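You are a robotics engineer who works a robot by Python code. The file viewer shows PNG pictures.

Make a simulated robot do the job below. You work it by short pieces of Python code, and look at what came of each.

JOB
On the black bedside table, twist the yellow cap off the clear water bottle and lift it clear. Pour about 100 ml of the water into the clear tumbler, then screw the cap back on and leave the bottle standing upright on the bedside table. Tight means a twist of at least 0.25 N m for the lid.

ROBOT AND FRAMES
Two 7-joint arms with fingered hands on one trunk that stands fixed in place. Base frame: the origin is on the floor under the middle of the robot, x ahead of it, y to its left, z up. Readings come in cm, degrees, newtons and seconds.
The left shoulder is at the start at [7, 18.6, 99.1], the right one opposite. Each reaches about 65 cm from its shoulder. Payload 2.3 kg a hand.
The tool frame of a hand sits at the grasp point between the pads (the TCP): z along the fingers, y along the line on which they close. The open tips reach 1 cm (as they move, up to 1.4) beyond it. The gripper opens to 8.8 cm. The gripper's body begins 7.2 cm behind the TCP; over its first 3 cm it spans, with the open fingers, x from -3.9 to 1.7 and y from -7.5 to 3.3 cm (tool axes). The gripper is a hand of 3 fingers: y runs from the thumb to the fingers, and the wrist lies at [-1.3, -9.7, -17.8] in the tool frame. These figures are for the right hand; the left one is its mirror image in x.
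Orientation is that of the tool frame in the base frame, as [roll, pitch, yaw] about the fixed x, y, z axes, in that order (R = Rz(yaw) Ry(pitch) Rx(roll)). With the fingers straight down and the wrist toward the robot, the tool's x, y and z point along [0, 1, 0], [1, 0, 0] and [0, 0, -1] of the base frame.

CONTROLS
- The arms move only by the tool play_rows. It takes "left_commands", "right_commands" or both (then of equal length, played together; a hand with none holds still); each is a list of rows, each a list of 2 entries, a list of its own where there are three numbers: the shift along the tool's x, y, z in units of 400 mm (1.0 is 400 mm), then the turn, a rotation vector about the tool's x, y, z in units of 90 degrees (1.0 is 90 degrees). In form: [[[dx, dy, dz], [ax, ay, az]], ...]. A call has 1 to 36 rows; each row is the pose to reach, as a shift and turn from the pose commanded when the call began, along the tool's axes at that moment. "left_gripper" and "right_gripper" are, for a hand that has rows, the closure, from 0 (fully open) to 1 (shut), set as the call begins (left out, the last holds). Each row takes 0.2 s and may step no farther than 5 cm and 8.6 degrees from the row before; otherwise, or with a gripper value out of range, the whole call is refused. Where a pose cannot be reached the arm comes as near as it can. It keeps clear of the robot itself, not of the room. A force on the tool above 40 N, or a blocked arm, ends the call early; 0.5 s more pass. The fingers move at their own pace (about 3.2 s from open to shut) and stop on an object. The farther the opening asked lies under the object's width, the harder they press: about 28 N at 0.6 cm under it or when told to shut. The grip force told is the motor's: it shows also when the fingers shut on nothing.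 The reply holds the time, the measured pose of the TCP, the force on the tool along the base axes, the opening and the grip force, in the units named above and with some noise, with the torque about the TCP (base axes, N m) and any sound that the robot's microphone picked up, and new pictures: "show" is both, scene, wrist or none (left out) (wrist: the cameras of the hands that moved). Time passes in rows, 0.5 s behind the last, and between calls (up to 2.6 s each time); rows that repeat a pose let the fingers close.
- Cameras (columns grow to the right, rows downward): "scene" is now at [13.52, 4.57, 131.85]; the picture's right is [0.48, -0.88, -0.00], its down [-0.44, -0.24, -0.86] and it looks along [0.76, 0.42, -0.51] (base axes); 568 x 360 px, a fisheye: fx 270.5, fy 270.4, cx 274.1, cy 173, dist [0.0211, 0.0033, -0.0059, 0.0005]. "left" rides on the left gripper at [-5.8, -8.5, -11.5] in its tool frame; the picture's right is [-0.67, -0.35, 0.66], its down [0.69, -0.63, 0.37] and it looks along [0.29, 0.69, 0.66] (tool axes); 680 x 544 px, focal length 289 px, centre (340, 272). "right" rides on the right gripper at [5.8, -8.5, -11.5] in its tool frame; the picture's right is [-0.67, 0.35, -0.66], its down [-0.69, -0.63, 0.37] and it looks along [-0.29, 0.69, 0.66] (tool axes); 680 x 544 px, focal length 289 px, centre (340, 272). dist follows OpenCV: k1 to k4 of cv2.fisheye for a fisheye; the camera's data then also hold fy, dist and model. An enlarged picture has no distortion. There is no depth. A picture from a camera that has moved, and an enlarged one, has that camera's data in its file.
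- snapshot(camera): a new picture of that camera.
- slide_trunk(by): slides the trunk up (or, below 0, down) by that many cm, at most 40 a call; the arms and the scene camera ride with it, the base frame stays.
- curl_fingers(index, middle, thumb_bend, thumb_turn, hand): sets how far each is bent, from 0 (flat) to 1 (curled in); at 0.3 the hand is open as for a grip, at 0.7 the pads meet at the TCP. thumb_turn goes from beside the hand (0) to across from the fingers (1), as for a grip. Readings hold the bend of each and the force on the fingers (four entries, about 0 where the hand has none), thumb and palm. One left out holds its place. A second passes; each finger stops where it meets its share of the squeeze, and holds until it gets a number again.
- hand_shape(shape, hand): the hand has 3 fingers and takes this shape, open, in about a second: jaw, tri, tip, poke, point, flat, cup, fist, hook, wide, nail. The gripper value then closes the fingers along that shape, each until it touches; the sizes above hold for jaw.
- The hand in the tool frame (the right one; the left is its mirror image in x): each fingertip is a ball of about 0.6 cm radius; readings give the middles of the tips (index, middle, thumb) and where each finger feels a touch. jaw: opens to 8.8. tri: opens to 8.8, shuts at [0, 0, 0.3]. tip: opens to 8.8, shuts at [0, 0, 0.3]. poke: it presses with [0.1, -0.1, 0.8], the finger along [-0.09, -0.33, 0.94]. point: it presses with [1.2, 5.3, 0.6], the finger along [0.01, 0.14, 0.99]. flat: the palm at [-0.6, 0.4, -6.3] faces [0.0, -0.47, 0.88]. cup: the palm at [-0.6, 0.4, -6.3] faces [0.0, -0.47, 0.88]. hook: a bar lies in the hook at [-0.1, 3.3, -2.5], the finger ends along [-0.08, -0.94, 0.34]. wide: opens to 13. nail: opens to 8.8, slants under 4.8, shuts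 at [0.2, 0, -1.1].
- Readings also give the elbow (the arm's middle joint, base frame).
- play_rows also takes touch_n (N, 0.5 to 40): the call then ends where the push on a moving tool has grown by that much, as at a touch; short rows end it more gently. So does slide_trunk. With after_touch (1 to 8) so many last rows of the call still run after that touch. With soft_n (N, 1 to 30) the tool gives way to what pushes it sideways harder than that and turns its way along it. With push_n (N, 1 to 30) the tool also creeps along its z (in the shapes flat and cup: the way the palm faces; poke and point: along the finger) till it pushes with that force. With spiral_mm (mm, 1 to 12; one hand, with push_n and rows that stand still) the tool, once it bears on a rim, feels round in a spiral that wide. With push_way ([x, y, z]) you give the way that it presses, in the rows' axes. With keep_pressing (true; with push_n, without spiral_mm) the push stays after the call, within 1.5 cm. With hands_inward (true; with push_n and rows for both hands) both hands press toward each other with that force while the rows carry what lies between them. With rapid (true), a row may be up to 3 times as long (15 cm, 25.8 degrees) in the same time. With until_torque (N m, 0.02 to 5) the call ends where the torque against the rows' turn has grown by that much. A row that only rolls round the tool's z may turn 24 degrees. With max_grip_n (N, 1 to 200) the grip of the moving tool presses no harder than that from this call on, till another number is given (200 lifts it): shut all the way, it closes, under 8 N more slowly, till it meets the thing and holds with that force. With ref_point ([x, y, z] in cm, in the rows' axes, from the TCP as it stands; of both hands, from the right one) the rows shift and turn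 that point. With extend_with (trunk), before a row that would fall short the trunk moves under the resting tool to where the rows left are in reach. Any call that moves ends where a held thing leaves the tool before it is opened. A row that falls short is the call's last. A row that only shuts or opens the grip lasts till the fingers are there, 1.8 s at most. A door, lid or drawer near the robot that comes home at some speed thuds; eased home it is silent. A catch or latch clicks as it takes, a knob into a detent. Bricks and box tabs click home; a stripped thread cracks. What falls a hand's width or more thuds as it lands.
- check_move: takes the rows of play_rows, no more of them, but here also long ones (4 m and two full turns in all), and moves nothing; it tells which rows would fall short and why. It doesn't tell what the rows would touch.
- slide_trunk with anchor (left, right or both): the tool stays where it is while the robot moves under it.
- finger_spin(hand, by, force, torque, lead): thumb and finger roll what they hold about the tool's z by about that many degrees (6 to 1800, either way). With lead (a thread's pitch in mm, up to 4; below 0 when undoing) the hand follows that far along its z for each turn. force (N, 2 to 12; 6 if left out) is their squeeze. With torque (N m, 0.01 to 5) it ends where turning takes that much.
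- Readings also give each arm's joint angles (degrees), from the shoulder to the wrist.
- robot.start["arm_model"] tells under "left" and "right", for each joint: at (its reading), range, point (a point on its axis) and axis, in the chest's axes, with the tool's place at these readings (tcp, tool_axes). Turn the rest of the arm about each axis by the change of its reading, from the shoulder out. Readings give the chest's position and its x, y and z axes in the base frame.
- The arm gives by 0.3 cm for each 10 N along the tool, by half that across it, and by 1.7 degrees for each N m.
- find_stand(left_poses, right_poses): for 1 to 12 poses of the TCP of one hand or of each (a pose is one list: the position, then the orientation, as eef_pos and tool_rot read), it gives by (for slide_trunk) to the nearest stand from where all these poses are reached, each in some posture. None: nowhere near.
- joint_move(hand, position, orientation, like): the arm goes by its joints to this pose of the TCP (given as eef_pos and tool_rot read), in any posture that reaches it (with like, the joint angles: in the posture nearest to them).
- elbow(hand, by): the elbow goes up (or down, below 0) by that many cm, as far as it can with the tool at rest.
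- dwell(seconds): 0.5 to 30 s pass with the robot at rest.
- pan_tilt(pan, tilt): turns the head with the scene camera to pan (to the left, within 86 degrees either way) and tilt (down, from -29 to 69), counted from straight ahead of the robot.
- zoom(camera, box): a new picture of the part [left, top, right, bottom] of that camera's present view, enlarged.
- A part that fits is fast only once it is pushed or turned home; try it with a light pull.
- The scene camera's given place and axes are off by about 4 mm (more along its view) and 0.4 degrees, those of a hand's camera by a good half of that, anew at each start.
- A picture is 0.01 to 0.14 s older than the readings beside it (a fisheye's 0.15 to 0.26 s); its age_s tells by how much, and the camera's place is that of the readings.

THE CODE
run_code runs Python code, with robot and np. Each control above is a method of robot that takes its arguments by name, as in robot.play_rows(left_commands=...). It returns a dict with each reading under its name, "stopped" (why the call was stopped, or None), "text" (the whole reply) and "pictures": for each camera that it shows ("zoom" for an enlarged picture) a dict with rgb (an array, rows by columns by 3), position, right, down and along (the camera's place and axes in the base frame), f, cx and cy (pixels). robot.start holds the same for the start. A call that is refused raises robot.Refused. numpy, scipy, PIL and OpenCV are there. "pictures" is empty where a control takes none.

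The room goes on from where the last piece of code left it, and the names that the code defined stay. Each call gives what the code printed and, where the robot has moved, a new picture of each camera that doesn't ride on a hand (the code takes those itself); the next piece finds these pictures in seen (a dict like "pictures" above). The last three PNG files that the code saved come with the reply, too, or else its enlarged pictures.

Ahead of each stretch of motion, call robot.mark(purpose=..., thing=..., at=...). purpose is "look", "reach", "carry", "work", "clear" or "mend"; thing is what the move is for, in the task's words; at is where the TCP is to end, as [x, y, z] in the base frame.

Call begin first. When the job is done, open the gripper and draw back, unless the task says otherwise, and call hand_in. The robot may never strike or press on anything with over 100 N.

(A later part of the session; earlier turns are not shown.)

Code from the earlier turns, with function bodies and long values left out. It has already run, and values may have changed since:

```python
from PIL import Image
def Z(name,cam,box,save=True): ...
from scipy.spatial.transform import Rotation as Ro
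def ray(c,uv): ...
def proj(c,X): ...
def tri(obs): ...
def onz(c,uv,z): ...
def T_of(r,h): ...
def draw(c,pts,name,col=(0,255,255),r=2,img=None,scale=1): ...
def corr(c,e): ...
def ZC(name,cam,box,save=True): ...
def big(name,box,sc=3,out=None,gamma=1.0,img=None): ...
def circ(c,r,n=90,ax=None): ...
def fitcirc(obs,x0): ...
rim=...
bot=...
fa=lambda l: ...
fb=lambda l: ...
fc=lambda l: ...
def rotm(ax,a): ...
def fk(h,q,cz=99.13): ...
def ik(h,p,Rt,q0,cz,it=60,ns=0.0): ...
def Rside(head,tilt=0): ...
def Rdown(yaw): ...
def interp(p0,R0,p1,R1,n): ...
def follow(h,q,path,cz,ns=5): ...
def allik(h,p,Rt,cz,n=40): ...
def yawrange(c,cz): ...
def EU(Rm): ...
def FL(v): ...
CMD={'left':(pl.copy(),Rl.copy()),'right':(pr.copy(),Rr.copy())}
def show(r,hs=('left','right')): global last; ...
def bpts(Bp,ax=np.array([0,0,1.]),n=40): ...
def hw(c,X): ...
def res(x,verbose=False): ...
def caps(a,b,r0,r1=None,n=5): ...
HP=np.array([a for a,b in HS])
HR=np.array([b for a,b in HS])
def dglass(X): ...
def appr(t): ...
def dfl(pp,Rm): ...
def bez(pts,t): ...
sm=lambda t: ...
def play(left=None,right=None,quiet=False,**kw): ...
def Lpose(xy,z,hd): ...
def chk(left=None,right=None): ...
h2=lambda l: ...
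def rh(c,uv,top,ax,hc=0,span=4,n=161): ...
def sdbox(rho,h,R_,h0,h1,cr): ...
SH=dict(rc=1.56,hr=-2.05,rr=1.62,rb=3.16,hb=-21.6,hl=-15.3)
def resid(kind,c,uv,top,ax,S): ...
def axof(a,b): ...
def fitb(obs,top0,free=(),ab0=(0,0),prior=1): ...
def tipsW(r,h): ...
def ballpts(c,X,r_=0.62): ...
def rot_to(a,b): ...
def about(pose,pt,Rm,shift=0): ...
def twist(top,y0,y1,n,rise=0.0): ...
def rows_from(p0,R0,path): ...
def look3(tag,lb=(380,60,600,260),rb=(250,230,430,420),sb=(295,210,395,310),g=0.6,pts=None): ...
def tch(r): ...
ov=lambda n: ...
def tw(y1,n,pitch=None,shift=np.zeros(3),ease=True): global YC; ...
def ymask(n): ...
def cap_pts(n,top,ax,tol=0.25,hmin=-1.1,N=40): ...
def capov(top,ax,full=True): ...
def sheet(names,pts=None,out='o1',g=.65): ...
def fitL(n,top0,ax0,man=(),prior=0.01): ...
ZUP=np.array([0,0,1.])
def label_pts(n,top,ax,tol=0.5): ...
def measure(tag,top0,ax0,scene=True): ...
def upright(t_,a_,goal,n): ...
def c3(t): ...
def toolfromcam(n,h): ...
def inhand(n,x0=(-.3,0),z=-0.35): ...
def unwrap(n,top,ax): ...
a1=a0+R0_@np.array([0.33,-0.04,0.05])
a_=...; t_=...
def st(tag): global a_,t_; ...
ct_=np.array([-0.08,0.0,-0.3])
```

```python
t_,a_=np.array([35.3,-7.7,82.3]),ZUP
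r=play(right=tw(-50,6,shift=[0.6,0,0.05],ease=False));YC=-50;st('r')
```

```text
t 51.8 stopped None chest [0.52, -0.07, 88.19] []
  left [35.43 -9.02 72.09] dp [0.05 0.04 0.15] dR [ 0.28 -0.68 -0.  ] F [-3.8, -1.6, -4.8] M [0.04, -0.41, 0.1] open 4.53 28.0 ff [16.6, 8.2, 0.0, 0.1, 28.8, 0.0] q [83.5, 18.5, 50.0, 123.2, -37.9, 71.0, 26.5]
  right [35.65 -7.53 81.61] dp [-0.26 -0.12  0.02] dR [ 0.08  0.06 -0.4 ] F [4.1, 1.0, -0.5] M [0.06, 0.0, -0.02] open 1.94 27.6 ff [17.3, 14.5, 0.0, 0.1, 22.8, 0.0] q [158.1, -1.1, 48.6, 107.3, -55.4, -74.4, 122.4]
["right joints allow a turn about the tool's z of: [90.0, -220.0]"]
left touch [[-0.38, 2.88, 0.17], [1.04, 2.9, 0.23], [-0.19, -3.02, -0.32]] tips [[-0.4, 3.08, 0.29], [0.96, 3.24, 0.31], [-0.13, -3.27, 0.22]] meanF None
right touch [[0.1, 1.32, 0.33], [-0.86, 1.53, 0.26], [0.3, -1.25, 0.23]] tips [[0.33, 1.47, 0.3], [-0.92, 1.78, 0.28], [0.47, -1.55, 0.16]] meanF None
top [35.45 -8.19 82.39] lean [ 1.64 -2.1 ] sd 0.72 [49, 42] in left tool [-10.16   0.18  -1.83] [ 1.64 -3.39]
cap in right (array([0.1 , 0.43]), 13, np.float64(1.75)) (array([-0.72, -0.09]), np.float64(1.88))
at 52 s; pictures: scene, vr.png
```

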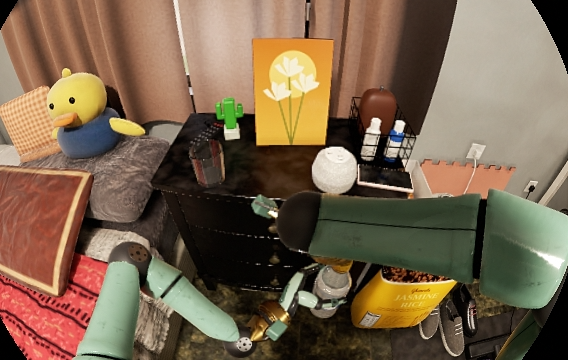

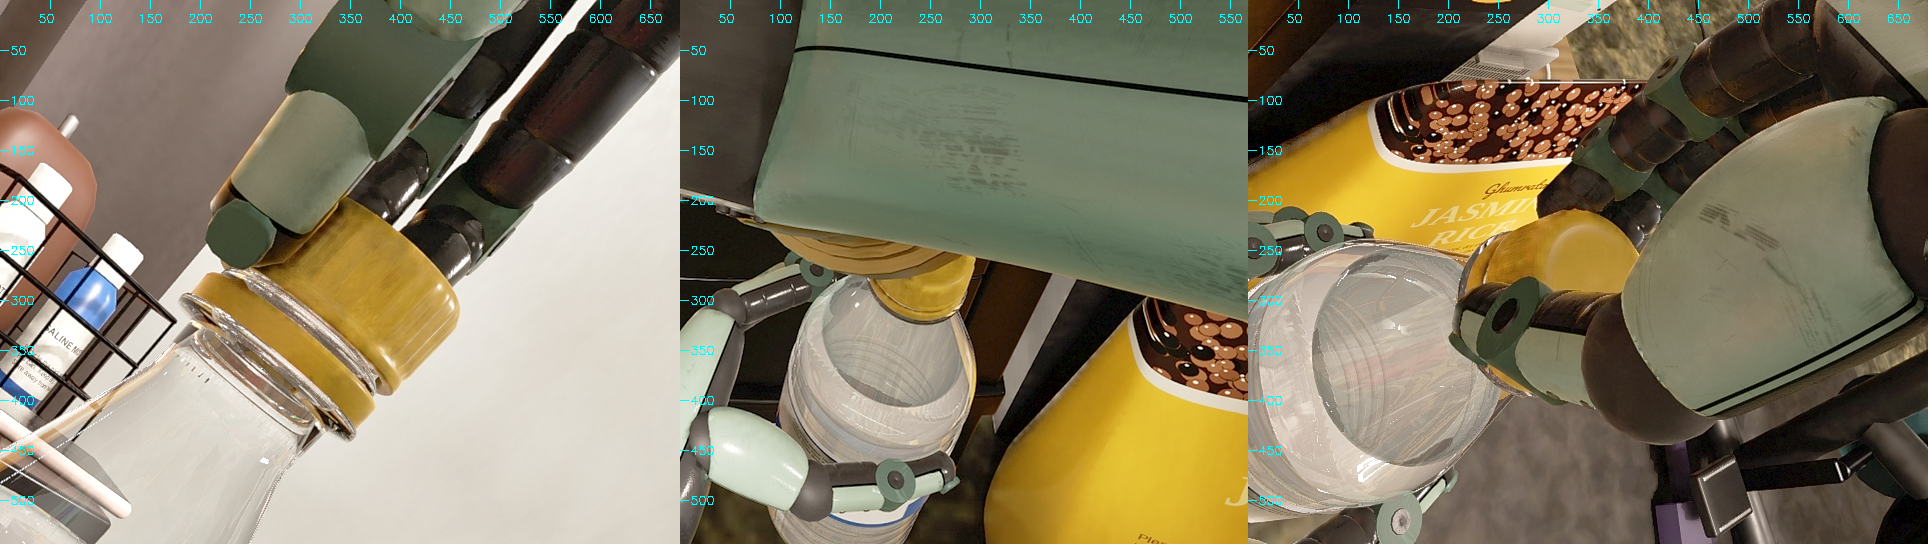

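```python
pT4=a1+Rdown(-120)@np.array([0.02,0.05,-0.05]);a0=CMD['right'][0]
robot.mark(purpose='reach',thing='yellow cap',at=FL(pT4))
ts=np.linspace(0,1,9)[1:]
rp=[(a0,Rdown(-50))]+[(a0+(pT4-a0)*sm(t),Rdown(-50-70*sm(t))) for t in ts]
r=play(right=rp,right_gripper=0.5);YC=-120;ct_=np.array([-0.1,0,-0.3]);st('s')
```

```text
t 55.1 stopped None chest [0.6, -0.03, 88.18] []
  left [35.43 -8.97 72.07] dp [0.05 0.09 0.13] dR [-0.07  0.23 -0.15] F [-0.3, -0.5, -5.4] M [-0.03, -0.05, 0.0] open 4.53 27.8 ff [19.5, 9.7, 0.1, 0.1, 29.1, 0.0] q [83.7, 18.8, 50.2, 123.5, -37.4, 70.5, 26.9]
  right [35.44 -7.7  81.62] dp [-0.22 -0.11  0.06] dR [-0.02  0.36 -0.6 ] F [0.6, 1.0, -0.1] M [-0.03, 0.04, 0.01] open 4.49 0.1 ff [0.0, 0.1, 0.0, 0.0, 0.1, 0.0] q [141.5, -16.2, 31.9, 67.2, -22.4, -106.8, 157.8]
["right joints allow a turn about the tool's z of: [20.0, -320.0]"]
left touch [[-0.37, 2.89, 0.19], [0.95, 3.01, 0.2], [0.0, -2.81, -0.38]] tips [[-0.35, 3.21, 0.36], [0.99, 3.29, 0.34], [-0.04, -3.09, 0.2]] meanF None
right touch None tips [[0.38, 2.81, 0.19], [-0.99, 2.8, 0.3], [0.04, -2.94, 0.25]] meanF None
top [35.54 -7.61 82.17] lean [0.97 0.63] sd 0.28 [42, 45] in left tool [-9.93  0.18 -2.29] [ 0.39 -5.95]
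cap in right (array([-0.06, -0.2 ]), 64, np.float64(0.94)) (array([-0.28, -0.04]), np.float64(2.92))
at 55 s; pictures: scene, vs.png
```

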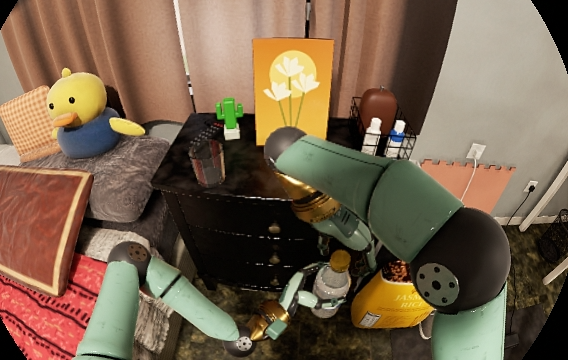

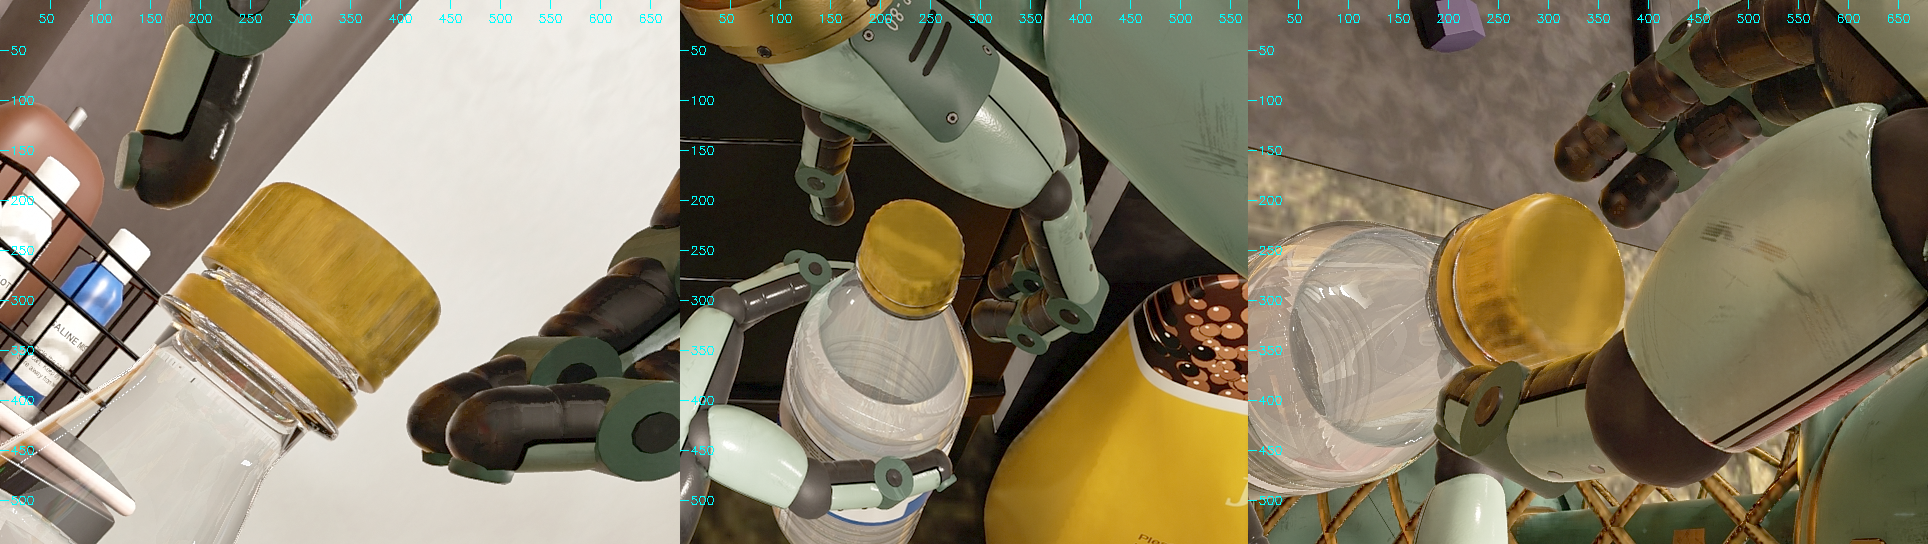

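```python
a0,R0_=CMD['right'];a2=a0+R0_@np.array([0.0,-0.1,-0.05])
robot.mark(purpose='work',thing='yellow cap',at=FL(a2))
r=play(right=[(a2,R0_)]*6,right_gripper=1.0,max_grip_n=10);st('t')
print(chk(right=tw(170,24)))
```

```text
t 56.8 stopped None chest [0.58, -0.02, 88.18] []
  left [35.44 -8.94 72.07] dp [0.06 0.12 0.13] dR [-0.07  0.23 -0.15] F [1.4, 0.1, -5.4] M [-0.08, 0.07, 0.01] open 4.53 28.2 ff [19.6, 9.7, 0.0, 0.0, 28.3, 0.1] q [83.7, 18.8, 50.2, 123.4, -37.4, 70.5, 26.9]
  right [35.63 -7.65 81.66] dp [-0.08 -0.15  0.05] dR [-0.07  0.27 -0.5 ] F [-0.5, -1.3, -0.5] M [-0.01, 0.0, -0.01] open 2.64 7.7 ff [4.0, 2.6, 0.0, 0.1, 5.9, 0.0] q [141.3, -16.4, 31.8, 66.7, -22.5, -107.0, 157.7]
["right joints allow a turn about the tool's z of: [20.0, -300.0]"]
left touch [[-0.36, 3.03, 0.2], [1.02, 3.04, 0.21], [0.11, -2.74, -0.3]] tips [[-0.35, 3.21, 0.36], [0.99, 3.29, 0.34], [0.07, -3.0, 0.19]] meanF [0.04, 0.19, -5.16]
right touch [[0.52, 1.55, 0.28], [-0.84, 1.44, 0.34], [-0.09, -1.56, 0.23]] tips [[0.43, 1.79, 0.29], [-0.96, 1.87, 0.25], [0.15, -2.0, 0.23]] meanF [-0.2, -0.25, 0.06]
top [35.55 -7.65 82.19] lean [0.81 0.23] sd 0.68 [65, 42] in left tool [-9.95  0.17 -2.22] [ 0.18 -5.58]
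cap in right (array([-0.12, -0.06]), 51, np.float64(1.3)) (array([-0.37, -0.06]), np.float64(2.01))
every row is in reach
right fingertips at the last pose, as now bent (base frame): [[33.6, -7.8, 81.6], [33.8, -6.3, 81.6], [37.4, -8.1, 81.7]]
at 57 s; pictures: scene, vt.png
```

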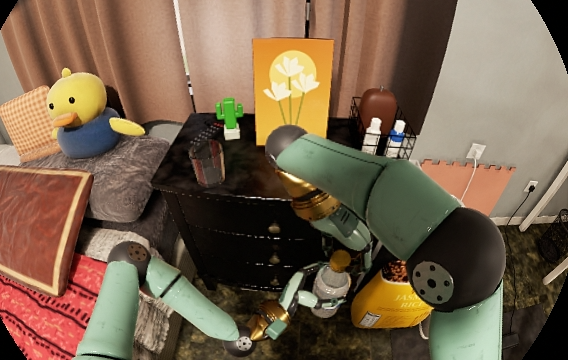

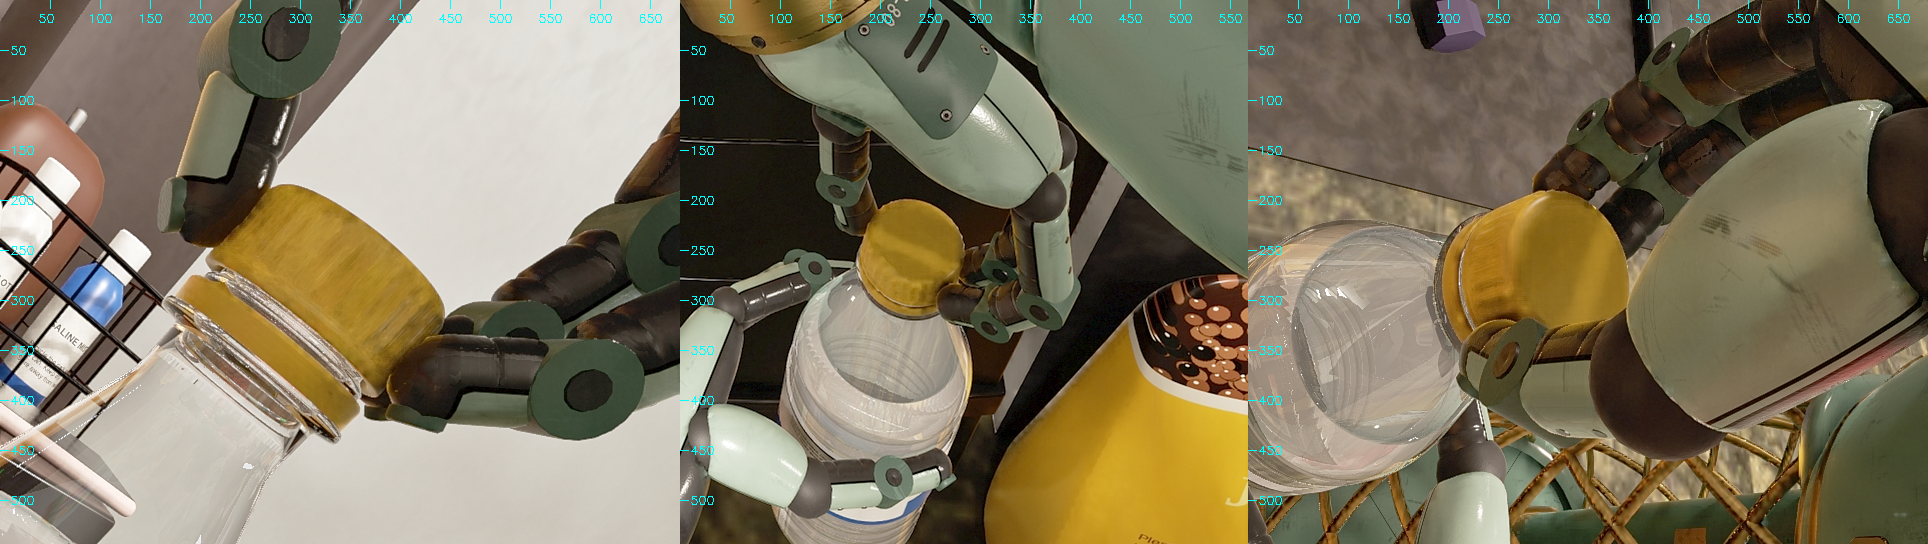

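```python
ct_=np.array([-0.13,-0.06,-0.3])
r=play(right=tw(-20,12),until_torque=0.12)
if not r['stopped']: YC=-20
st('u')
```

```text
t 60.1 stopped None chest [0.38, 0.06, 88.17] []
  left [35.43 -9.   72.06] dp [0.05 0.06 0.12] dR [ 0.    0.34 -0.15] F [1.2, 0.9, -5.4] M [-0.09, 0.1, 0.02] open 4.53 28.2 ff [19.1, 9.6, 0.0, 0.0, 27.8, 0.0] q [83.7, 18.8, 50.2, 123.3, -37.4, 70.3, 27.1]
  right [35.6  -7.39 81.81] dp [-0.13 -0.11  0.12] dR [-0.22 -0.02 -0.8 ] F [-1.1, -0.6, 0.7] M [-0.02, -0.03, -0.02] open 2.5 9.3 ff [4.5, 3.5, 0.0, 0.1, 8.1, 0.0] q [158.6, 13.2, 52.7, 121.1, -71.5, -63.9, 107.2]
["right joints allow a turn about the tool's z of: [120.0, -200.0]"]
left touch [[-0.59, 3.0, 0.29], [0.91, 2.94, 0.12], [0.01, -2.8, -0.26]] tips [[-0.53, 3.19, 0.36], [0.99, 3.29, 0.34], [0.02, -2.99, 0.23]] meanF None
right touch [[0.39, 1.38, 0.31], [-0.79, 1.22, 0.33], [-0.11, -1.77, 0.16]] tips [[0.46, 1.68, 0.32], [-0.92, 1.72, 0.32], [-0.06, -2.11, 0.26]] meanF None
top [35.32 -7.39 82.29] lean [-0.02  1.64] sd 0.85 [38, 45] in left tool [-10.02  -0.03  -2.59] [-0.55 -7.16]
cap in right (array([-0.18, -0.14]), 48, np.float64(1.04)) (array([-0.28, -0.15]), np.float64(1.97))
at 60 s; pictures: scene, vu.png
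```

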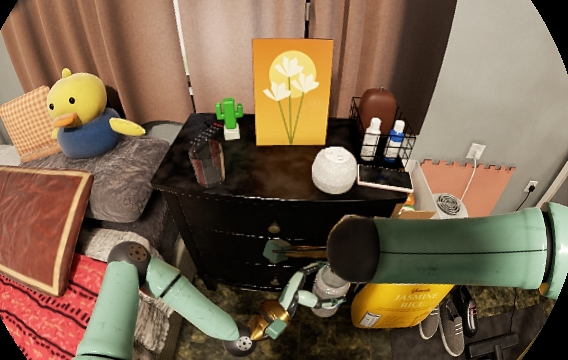

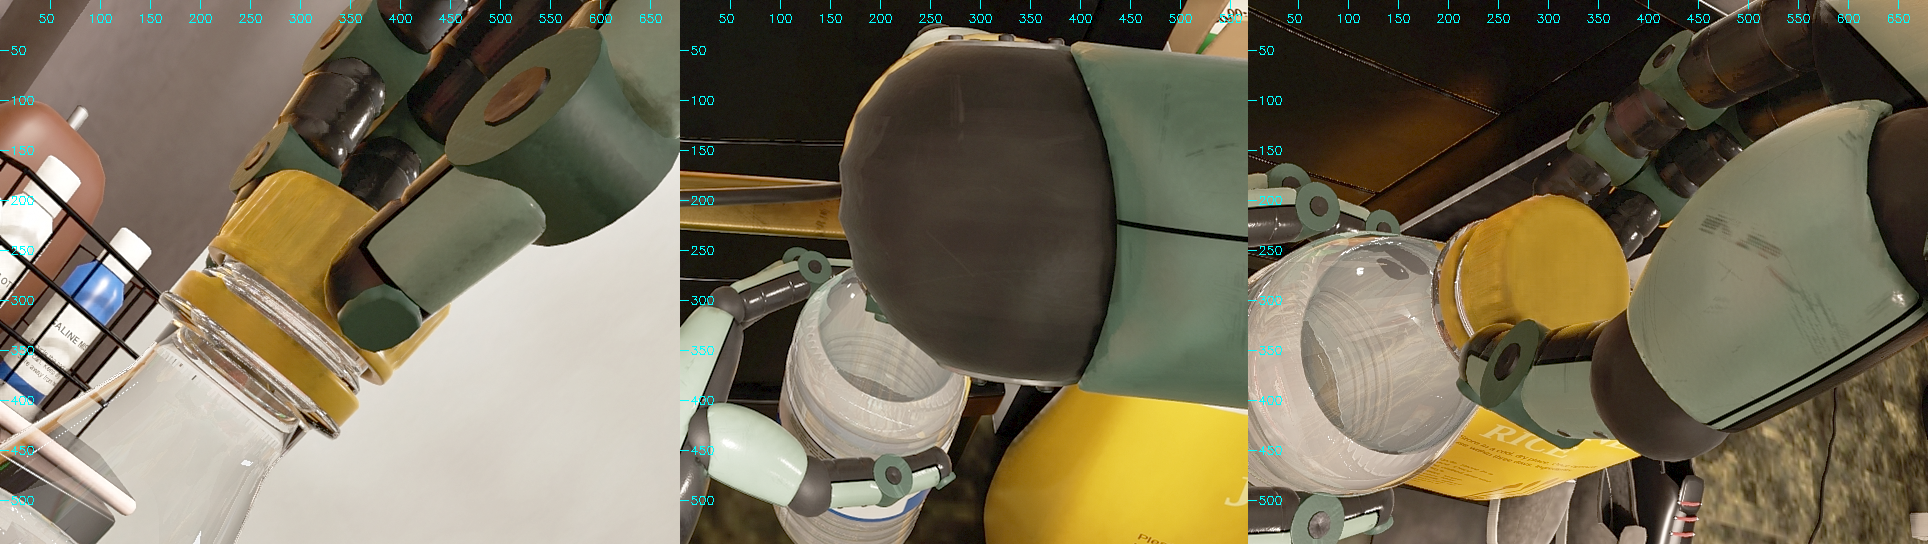

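```python
PITCH=0.72;ct_=np.array([-0.17,-0.12,-0.3])
r=play(right=tw(115,15,shift=[-0.05,-0.05,0.03]),until_torque=0.12)
if not r['stopped']: YC=115
st('v')
Image.fromarray(np.hstack([big(n,(130,130,500,470),1,None,.6) for n in('ll','lt','lu','lv')])).save('o1.png')
```

```text
t 63.5 stopped None chest [0.53, -0.01, 87.97] []
  left [35.45 -9.06 71.93] dp [ 0.07  0.   -0.01] dR [ 0.05  0.14 -0.06] F [-0.5, 0.9, -5.2] M [-0.07, -0.01, 0.03] open 4.55 27.6 ff [18.1, 9.9, 0.1, 0.0, 28.1, 0.0] q [83.8, 18.8, 50.2, 123.6, -37.4, 70.6, 26.8]
  right [35.12 -7.49 82.15] dp [-0.18 -0.08  0.16] dR [ 0.1   0.27 -0.7 ] F [-0.2, -0.6, -0.1] M [0.01, -0.01, -0.01] open 2.52 9.8 ff [4.7, 3.7, 0.0, 0.1, 8.5, 0.0] q [116.2, 36.6, 81.1, 87.2, -36.3, -81.2, -64.2]
["right joints allow a turn about the tool's z of: [250.0, -70.0]"]
left touch [[-0.52, 2.91, 0.27], [1.07, 3.01, 0.28], [0.05, -2.79, -0.21]] tips [[-0.53, 3.19, 0.36], [0.86, 3.34, 0.25], [0.02, -2.99, 0.23]] meanF None
right touch [[0.43, 1.48, 0.25], [-0.8, 1.28, 0.28], [0.0, -1.74, 0.12]] tips [[0.46, 1.68, 0.32], [-0.92, 1.72, 0.32], [0.15, -2.0, 0.21]] meanF None
top [34.66 -6.92 82.53] lean [-1.87  3.75] sd 0.62 [37, 45] in left tool [-10.33  -0.6   -3.24] [-1.9 -9.5]
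cap in right (array([-0.15, -0.15]), 50, np.float64(0.86)) (array([-0.28, -0.11]), np.float64(1.94))
at 64 s; pictures: scene, vv.png, o1.png
```

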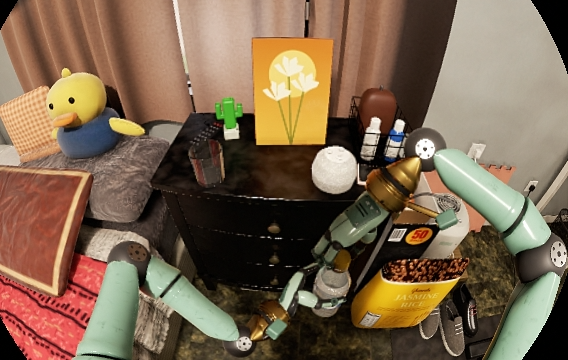

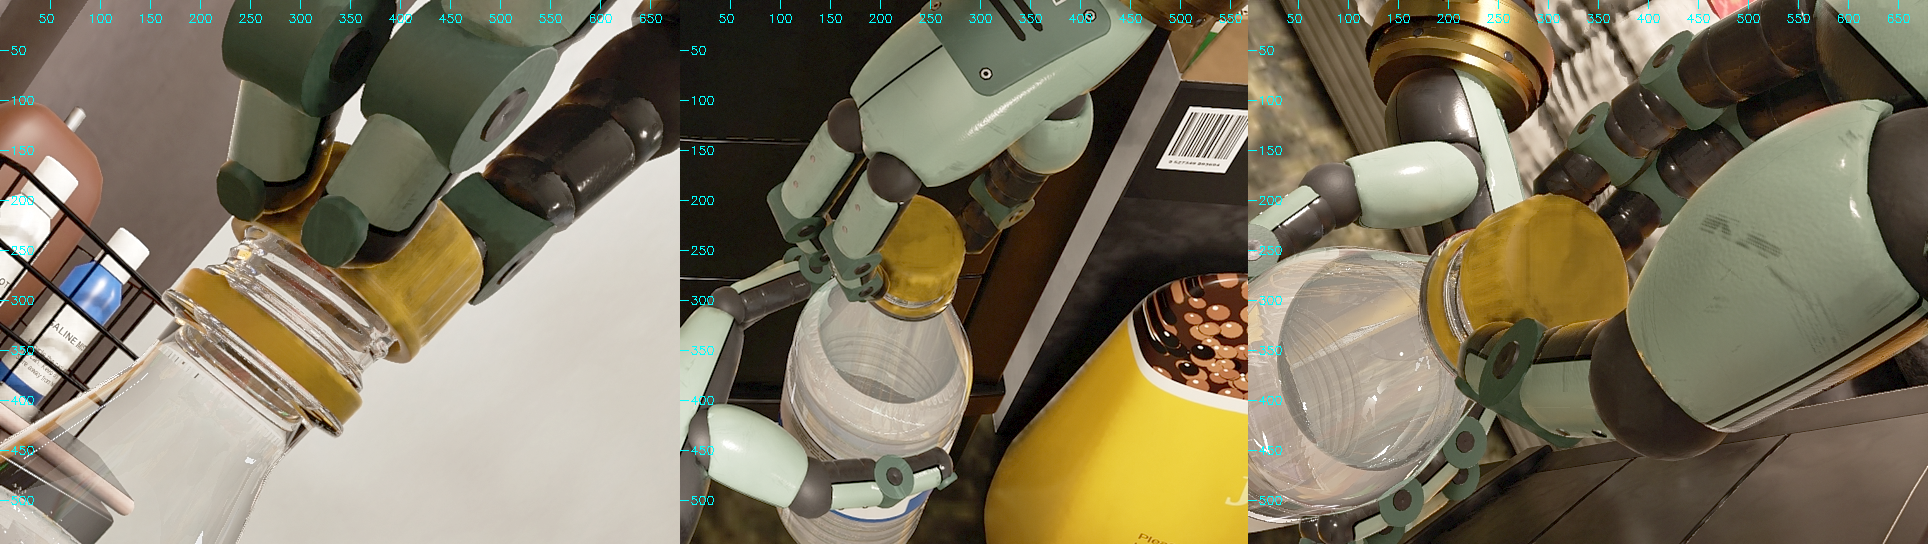

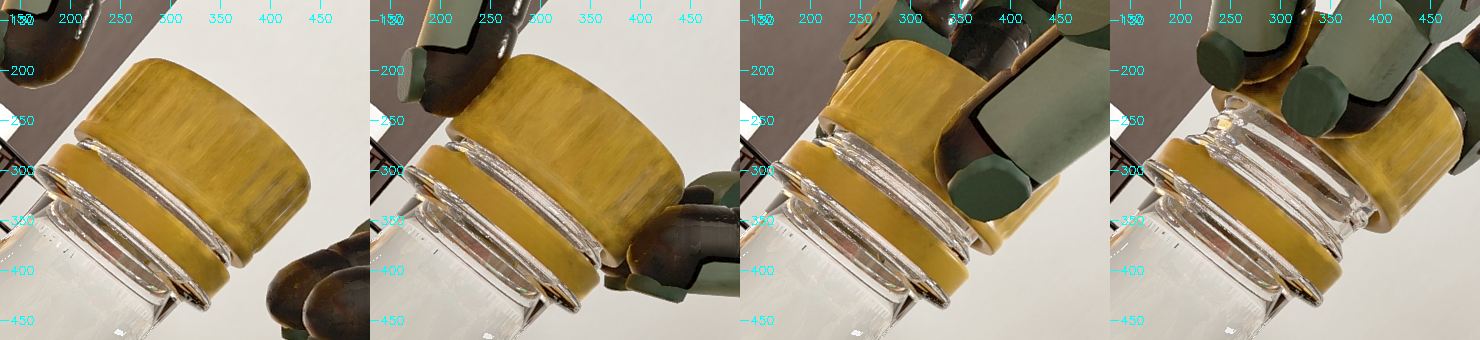

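```python
OFF={h:(CMD[h][0].copy(),CMD[h][1].copy()) for h in CMD};OFFm={h:T_of(last,h) for h in CMD}
a0,R0_=CMD['right']
robot.mark(purpose='carry',thing='yellow cap',at=FL(a0+[0,0,2.5]))
r=play(right=[(a0+[0,0,z],R0_) for z in(0.15,0.35,0.6,0.9,1.3,1.7,2.1,2.5)],touch_n=2.5);tch(r)
look3('w',lb=(400,40,660,260),sb=(295,200,395,300));print(inhand('rw',ct_[:2]))
```

```text
t 65.5 stopped None chest [0.52, -0.01, 87.97] []
  left [35.45 -9.06 71.93] dp [ 0.07  0.   -0.01] dR [ 0.03  0.25 -0.15] F [0.3, 0.7, -4.8] M [-0.07, 0.02, 0.0] open 4.55 27.8 ff [18.4, 9.6, 0.0, 0.1, 27.9, 0.0] q [83.8, 18.8, 50.2, 123.6, -37.3, 70.5, 26.8]
  right [35.13 -7.51 84.47] dp [-0.17 -0.1  -0.02] dR [ 0.14  0.17 -0.9 ] F [-0.5, 0.6, -0.9] M [0.03, 0.01, 0.03] open 2.53 9.6 ff [4.9, 3.6, 0.0, 0.1, 8.4, 0.1] q [119.1, 35.1, 82.0, 83.2, -34.2, -85.0, -63.4]
["right joints allow a turn about the tool's z of: [210.0, -50.0]"]
left touch [[-0.49, 2.99, 0.19], [0.89, 3.02, 0.22], [0.0, -2.74, -0.15]] tips [[-0.53, 3.19, 0.36], [0.86, 3.34, 0.25], [0.02, -2.99, 0.23]] meanF None
right touch [[0.43, 1.39, 0.3], [-0.79, 1.37, 0.34], [-0.05, -1.59, 0.21]] tips [[0.46, 1.68, 0.32], [-0.86, 1.77, 0.34], [-0.01, -2.01, 0.16]] meanF None
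(array([-0.17, -0.13]), 49, np.float64(0.83))
at 66 s; pictures: scene, vw.png
```

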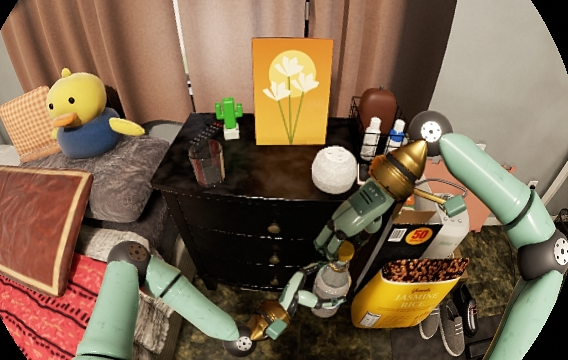

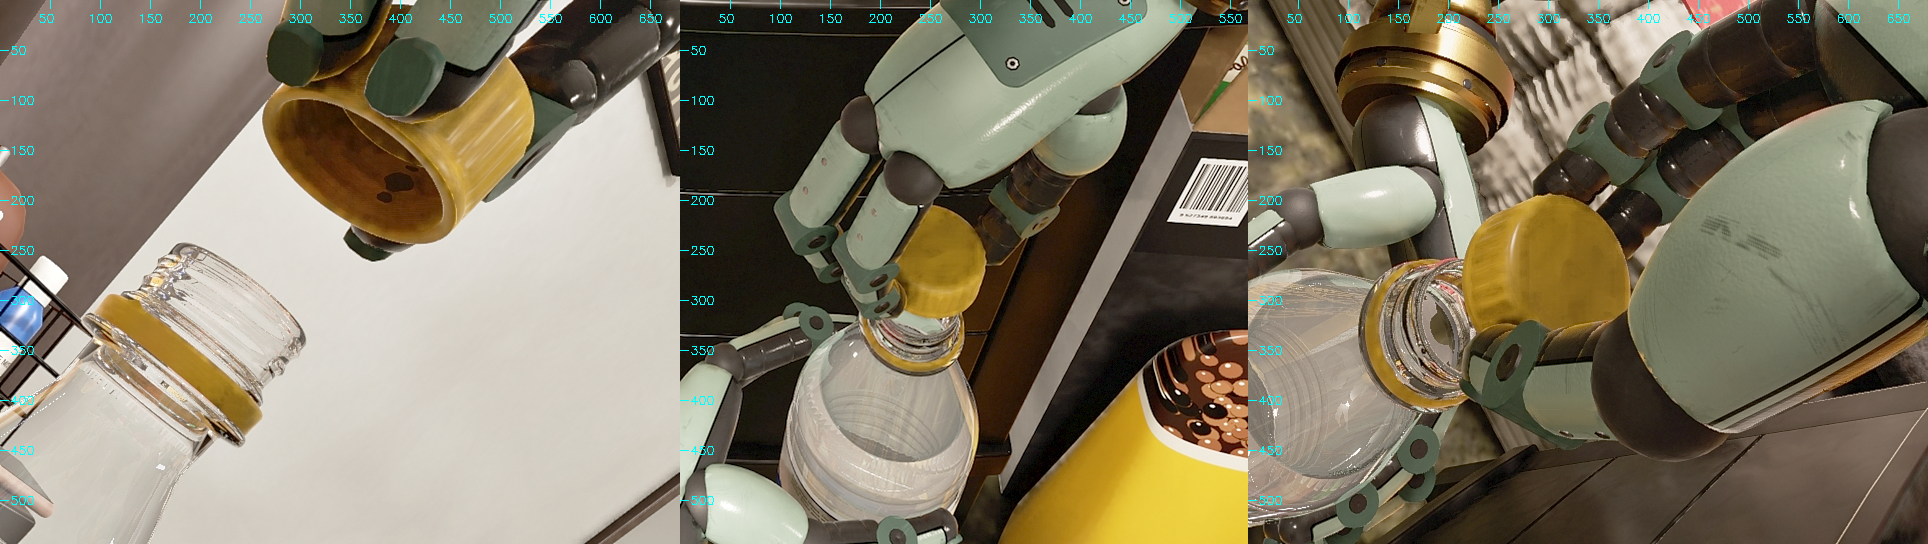

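```python
t5,a5,sd=fitL('l5',[67.5,10.3,93.7],ZUP,prior=0.002);print(t5,a5,sd)
silL=[(350,134),(335,147),(310,159),(280,172),(250,187),(225,199),(205,210),(185,224),(165,244),(145,263)]
silR=[(408,194),(396,206),(385,228),(372,252),(358,280),(347,302),(335,325),(322,345),(305,362),(285,381),(270,397)]
for nm,l in(('L',silL),('R',silR)):
    l=np.array(l,float);l=np.c_[np.interp(np.linspace(0,len(l)-1,80),np.arange(len(l)),l[:,0]),np.interp(np.linspace(0,len(l)-1,80),np.arange(len(l)),l[:,1])]
    RH=np.hstack([np.array(rh('l5',uv,t5,ZUP,-6,6,241)) for uv in l])
    print(nm,[(float(h),round(float(RH[0][np.abs(RH[1]-h)<.05].min()),2)) for h in np.arange(-2.5,-10.5,-.5) if (np.abs(RH[1]-h)<.05).any()])
print([ (np.round(rh('l5',uv,t5,ZUP,-6,6)[0].min(),2),np.round(rh('l5',uv,t5,ZUP,-6,6)[1][rh('l5',uv,t5,ZUP,-6,6)[0].argmin()],2)) for uv in[(238,193),(342,300)]])
ZC('lw2','left',[380,60,600,260],False);ZC('lw3','left',[160,300,400,520],False);ZC('sg0','scene',[175,125,245,195],False)
big('lw2',(120,170,480,480),3,'o1',.7);big('sg0',(0,0,568,568),2,'o2',.6)
```

```text
[67.94 10.38 93.75] [-0.  0.  1.] 1.1197302901018762
L [(-2.5, 1.3), (-3.0, 1.33), (-3.5, 1.48), (-4.0, 1.7), (-4.5, 1.88), (-5.0, 2.1), (-5.5, 2.26), (-6.0, 2.42), (-6.5, 2.61), (-7.0, 2.78), (-7.5, 2.93), (-8.0, 3.04), (-8.5, 3.12), (-9.0, 3.13), (-9.5, 3.15), (-10.0, 3.17)]
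R [(-2.5, 1.37), (-3.0, 1.33), (-3.5, 1.48), (-4.0, 1.71), (-4.5, 1.9), (-5.0, 2.08), (-5.5, 2.29), (-6.0, 2.5), (-6.5, 2.7), (-7.0, 2.89), (-7.5, 3.05), (-8.0, 3.16), (-8.5, 3.21), (-9.0, 3.25), (-9.5, 3.29), (-10.0, 3.34)]
[(np.float64(2.54), np.float64(-6.31)), (np.float64(2.46), np.float64(-6.31))]
at 66 s; pictures: o1.png, o2.png
```

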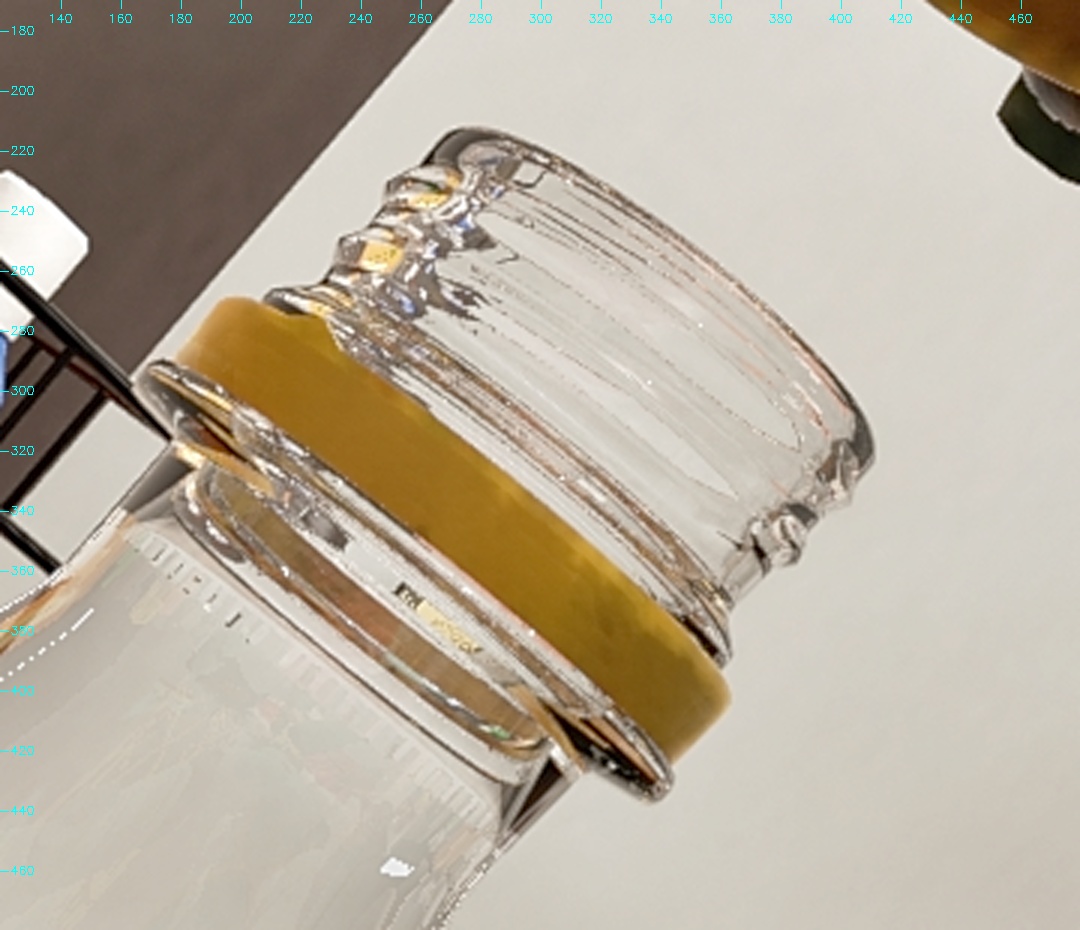

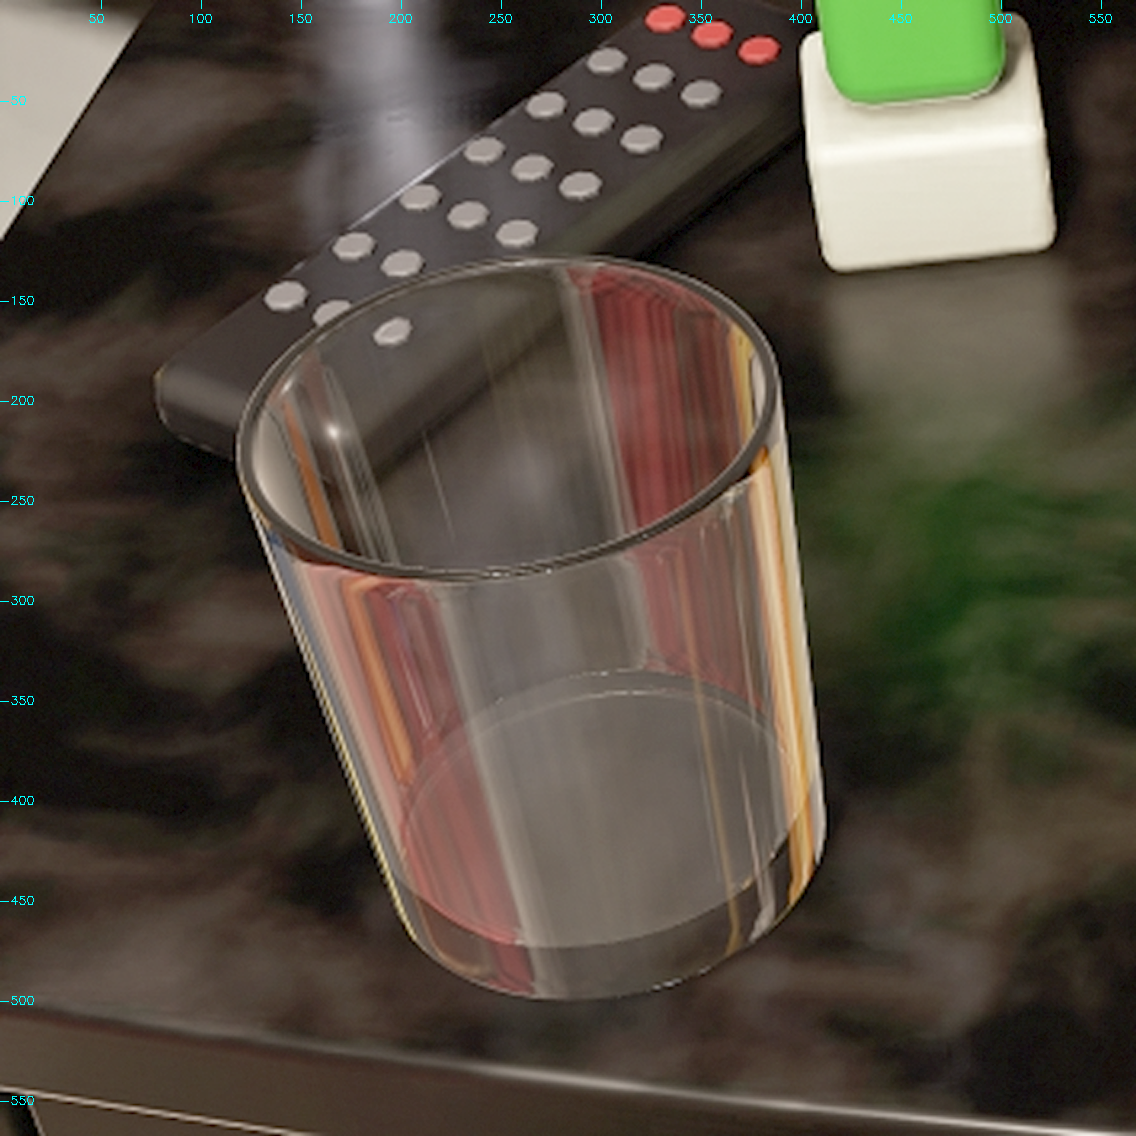

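```python
PH=np.array([-21.45,-21.2,-20.6,-10,-8.5,-8,-7.5,-7,-6.5,-6,-5,-4,-3.5,-3,-2.5,-2.0,-0.15])
PR=np.array([2.7,3.0,3.17,3.19,3.16,3.10,2.99,2.83,2.65,2.46,2.09,1.70,1.48,1.33,1.28,1.25,1.25])
hh=np.arange(-21.3,-0.15,0.02)
def vol_tilt(th,wall=0.07,lipr=1.12,head=0):
    ri=np.interp(hh,PH,PR)-wall;t=np.radians(th)
    u=(-lipr+((-0.15-hh)*np.cos(t)+head)/np.sin(t))/ri;u=np.clip(u,-1,1)
    return (ri**2*(np.pi/2+np.arcsin(u)+u*np.sqrt(1-u*u))).sum()*0.02
def vol_level(h,wall=0.07): return (np.pi*(np.interp(hh,PH,PR)-wall)**2)[hh<h].sum()*0.02
V0=vol_level(-6.31);print('V0',V0,'full',vol_level(0))
print([(th,round(V0-vol_tilt(th))) for th in(50,55,58,60,62,65,68,70,72,74,75,76,77,78,79,80,81,82,84)])
print([(h,round(V0-vol_level(h))) for h in(-9,-9.5,-9.75,-10,-10.25,-10.5)])
rim2=rim+[('sg0',h2([(235,460),(290,350),(400,283),(560,256),(700,285),(780,380),(740,480),(620,552),(450,582),(300,555)])),('r5',[(15,115),(75,70),(200,105),(306,220),(250,258),(120,232)])]
x,sd=fitcirc(rim2,[61,21,81,4]);print(x,sd);G=x[:3]
print(fitcirc(bot+[('sg0',h2([(405,930),(480,985),(580,1000),(700,978),(790,912),(826,830)])),('r5',[(60,335),(120,383),(200,398),(250,387)])],[61,21,72,3.4]))
fl=[('sg0',h2([(420,905),(520,942),(620,942),(730,900)])),('r5',[(75,325),(130,358),(200,371),(240,367)])]
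print(fitcirc(fl,[61,21,73,3.3]))
for z in(72.8,73,73.2,73.4): print(z,[round(np.hypot(*(onz(c,uv,z)-G)[:2]),2) for c,l in fl for uv in l])
```

```text
V0 443.8499315016113 full 494.67495199331086
[(50, -45), (55, -44), (58, -42), (60, -41), (62, -38), (65, -32), (68, -22), (70, -13), (72, -2), (74, 12), (75, 21), (76, 32), (77, 44), (78, 58), (79, 74), (80, 94), (81, 114), (82, 136), (84, 181)]
[(-9, 71), (-9.5, 86), (-9.75, 94), (-10, 101), (-10.25, 109), (-10.5, 117)]
[61.23 21.02 81.33  3.99] 0.08358858748987617
(array([61.14, 20.99, 72.32,  3.43]), np.float64(0.056198150484201875))
(array([61.73, 21.58, 72.64,  3.18]), np.float64(0.13417946237042447))
72.8 [np.float64(3.3), np.float64(2.84), np.float64(2.75), np.float64(2.81), np.float64(2.96), np.float64(2.49), np.float64(2.38), np.float64(2.87)]
73 [np.float64(3.35), np.float64(3.01), np.float64(2.96), np.float64(2.99), np.float64(3.02), np.float64(2.64), np.float64(2.53), np.float64(2.93)]
73.2 [np.float64(3.42), np.float64(3.18), np.float64(3.17), np.float64(3.17), np.float64(3.1), np.float64(2.79), np.float64(2.67), np.float64(3.01)]
73.4 [np.float64(3.49), np.float64(3.36), np.float64(3.38), np.float64(3.36), np.float64(3.18), np.float64(2.95), np.float64(2.82), np.float64(3.1)]
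at 66 s; pictures: none, as the robot has not moved
```

```python
_res=resid
def resid(kind,c,uv,top,ax,S):
    if kind=='mouth': return sdbox(*rh(c,uv,top,ax,-.7,2.5),S['rm'],-1.3,S['hm'],0.1)/0.02
    return _res(kind,c,uv,top,ax,S)
SH.update(rm=1.25,hm=-0.15)
f3=lambda l:[(120+x/3-.33,170+y/3-.33) for x,y in l]
tw0=np.array([35.3,-7.6,82.05])
obw=[('mouth','lw2',f3([(428,156),(465,126),(540,148),(640,205),(740,280),(830,368),(875,445),(866,476)])),('ring','lw2',f3([(133,385),(160,358),(672,778),(650,803)])*2),('label','lw3',label_pts('lw3',tw0,ZUP,.5))]
tW,aW,S_,sd=fitb(obw,tw0,free=('rm','hm'));print(tW,np.degrees(aW[:2]),S_,sd);SH.update(S_)
pc,Rc=toolfromcam('lw2','left');topL=Rc.T@(tW-pc);axL=Rc.T@aW;print(topL,np.degrees(axL[1:]),pc-T_of(last,'left')[0])
sheet(['lw2','lw3','sw'],capov(tW,aW))
def bottle_pose(lip,psi,th):
    Rb=Rside(psi,th);Rt=Rb@rot_to(axL,np.array([-1.,0,0]));a=-Rb[:,0];topW=np.array(lip)+1.25*Rb[:,1]+0.15*a
    return topW-Rt@topL,Rt
def lip_of(pose):
    p_,R_=pose;Rb=R_@rot_to(axL,np.array([-1.,0,0])).T;return p_+R_@topL-1.25*Rb[:,1]+0.15*Rb[:,0]
def clear(pose):
    p_,R_=pose;a=R_@axL;t=p_+R_@topL
    Xb=np.vstack([circ(t+h*a,max(np.interp(h,PH,PR),1.64 if abs(h+2)<.3 else 0),16,a) for h in np.r_[-.15,np.arange(-1,-21.5,-1.),-21.4]])
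    X=np.vstack([Xb,p_+HP@R_.T]);rr=np.r_[np.zeros(len(Xb)),HR]
    q=np.maximum(np.array([54,-32,0])-X,X-np.array([95,38,72.3]));dt=np.linalg.norm(np.maximum(q,0),axis=1)
    return round((dglass(X)-rr).min(),1),round((dt-rr).min(),1)
PSI=15;dirp=np.array([np.cos(np.radians(PSI-90)),np.sin(np.radians(PSI-90)),0]);LIP=G-1.3*dirp+[0,0,1.9]
l0=lip_of(CMD['left']);N=30;ts=np.linspace(0,1,N+1)[1:]
def topour(u,l0=l0,thE=66): return bottle_pose(bez([l0,l0+[1,11,0],[42,17,100],[57,22,96],LIP+[0,0,1.0]],u),-82+(PSI+82)*u,thE*max(0,(u-0.4)/0.6)**1.5)
lp=[topour(sm(t)) for t in ts];print(topour(0)[0]-CMD['left'][0],Ro.from_matrix(topour(0)[1].T@CMD['left'][1]).as_rotvec(degrees=True))
a0,R0_=CMD['right'];PARK=a0+[0,-4,3];rp=[(a0+(PARK-a0)*sm(min(1,t*4)),R0_) for t in ts]
for ps in lp[1::2]: print(lip_of(ps),ps[0],clear(ps))
print(chk(lp+[bottle_pose(LIP,PSI,th) for th in(75,85)],rp+[rp[-1]]*2),clear(bottle_pose(LIP,PSI,72)),clear(bottle_pose(LIP,PSI,83)))
q,em,Q=follow('left',np.array(last['left_joint angles']),lp,88);print(Q[2::3].round(),em)
```

```text
[34.97 -7.44 82.13] [-1.5   2.42] {'rm': np.float64(1.222), 'hm': np.float64(-0.334)} 0.2545217708099296
[-9.84 -0.31 -2.73] [-1.56 -8.  ] [-0.   -0.12  0.15]
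[-0.25  0.42 -0.1 ] [ 0.29 -2.52  1.19]
[33.72 -6.95 81.84] [35.21 -8.05 71.86] (np.float64(27.6), np.float64(12.9))
[33.95 -5.34 82.06] [35.5  -6.35 72.08] (np.float64(26.7), np.float64(12.7))
[34.5  -2.82 82.83] [36.14 -3.68 72.85] (np.float64(25.2), np.float64(12.3))
[35.55  0.45 84.36] [37.28 -0.21 74.38] (np.float64(22.1), np.float64(11.6))
[37.26  4.21 86.59] [39.07  3.8  76.61] (np.float64(18.0), np.float64(10.6))
[39.71  8.15 89.14] [41.55  8.03 79.16] (np.float64(13.7), np.float64(10.0))
[42.83 11.93 91.45] [44.84 12.34 81.51] (np.float64(9.4), np.float64(6.9))
[46.41 15.26 92.97] [48.87 17.   83.28] (np.float64(5.9), np.float64(2.6))
[50.12 17.94 93.35] [52.77 21.51 84.23] (np.float64(2.3), np.float64(0.6))
[53.59 19.89 92.54] [55.93 25.42 84.36] (np.float64(1.3), np.float64(0.8))
[56.5  21.14 90.79] [58.08 28.41 83.89] (np.float64(-0.1), np.float64(1.1))
[58.64 21.84 88.56] [59.24 30.35 83.08] (np.float64(1.4), np.float64(1.4))
[59.99 22.15 86.4 ] [59.66 31.4  82.23] (np.float64(2.0), np.float64(1.7))
[60.69 22.25 84.82] [59.71 31.82 81.59] (np.float64(1.5), np.float64(2.2))
[60.89 22.27 84.23] [59.68 31.93 81.35] (np.float64(1.1), np.float64(2.1))
left hand would fall short: row 11, 12, 13 (row 11: joint 4 at its end (1 is at the shoulder); short by 1.9 cm and 3.0 degrees; another posture of the arm reaches the last pose; with extend_with the robot looks for a place from which the rows are in reach)
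left fingertips at the last pose, as now bent (base frame): [[60.1, 32.3, 87.0], [59.5, 33.6, 86.9], [60.0, 32.1, 80.8]]
right fingertips at the last pose, as now bent (base frame): [[33.9, -10.2, 87.3], [35.2, -9.5, 87.3], [35.9, -13.3, 87.4]] (np.float64(0.9), np.float64(1.3)) (np.float64(1.3), np.float64(1.7))
[[ 84.  22.  51. 128. -33.  73.  23.]
 [ 84.  28.  51. 134. -33.  79.  20.]
 [ 87.  38.  53. 142. -28.  85.  17.]
 [ 95.  49.  58. 144. -16.  87.  14.]
 [101.  54.  62. 138.  -6.  86.  10.]
 [103.  52.  60. 119.  -8.  86.   4.]
 [ 99.  44.  57.  98. -12.  88.  -2.]
 [ 94.  36.  53.  79. -15.  90.  -8.]
 [ 89.  31.  50.  67. -16.  92. -14.]
 [ 87.  30.  50.  63. -17.  93. -17.]] 1.1655311957159988
at 66 s; pictures: scene, o1.png
```

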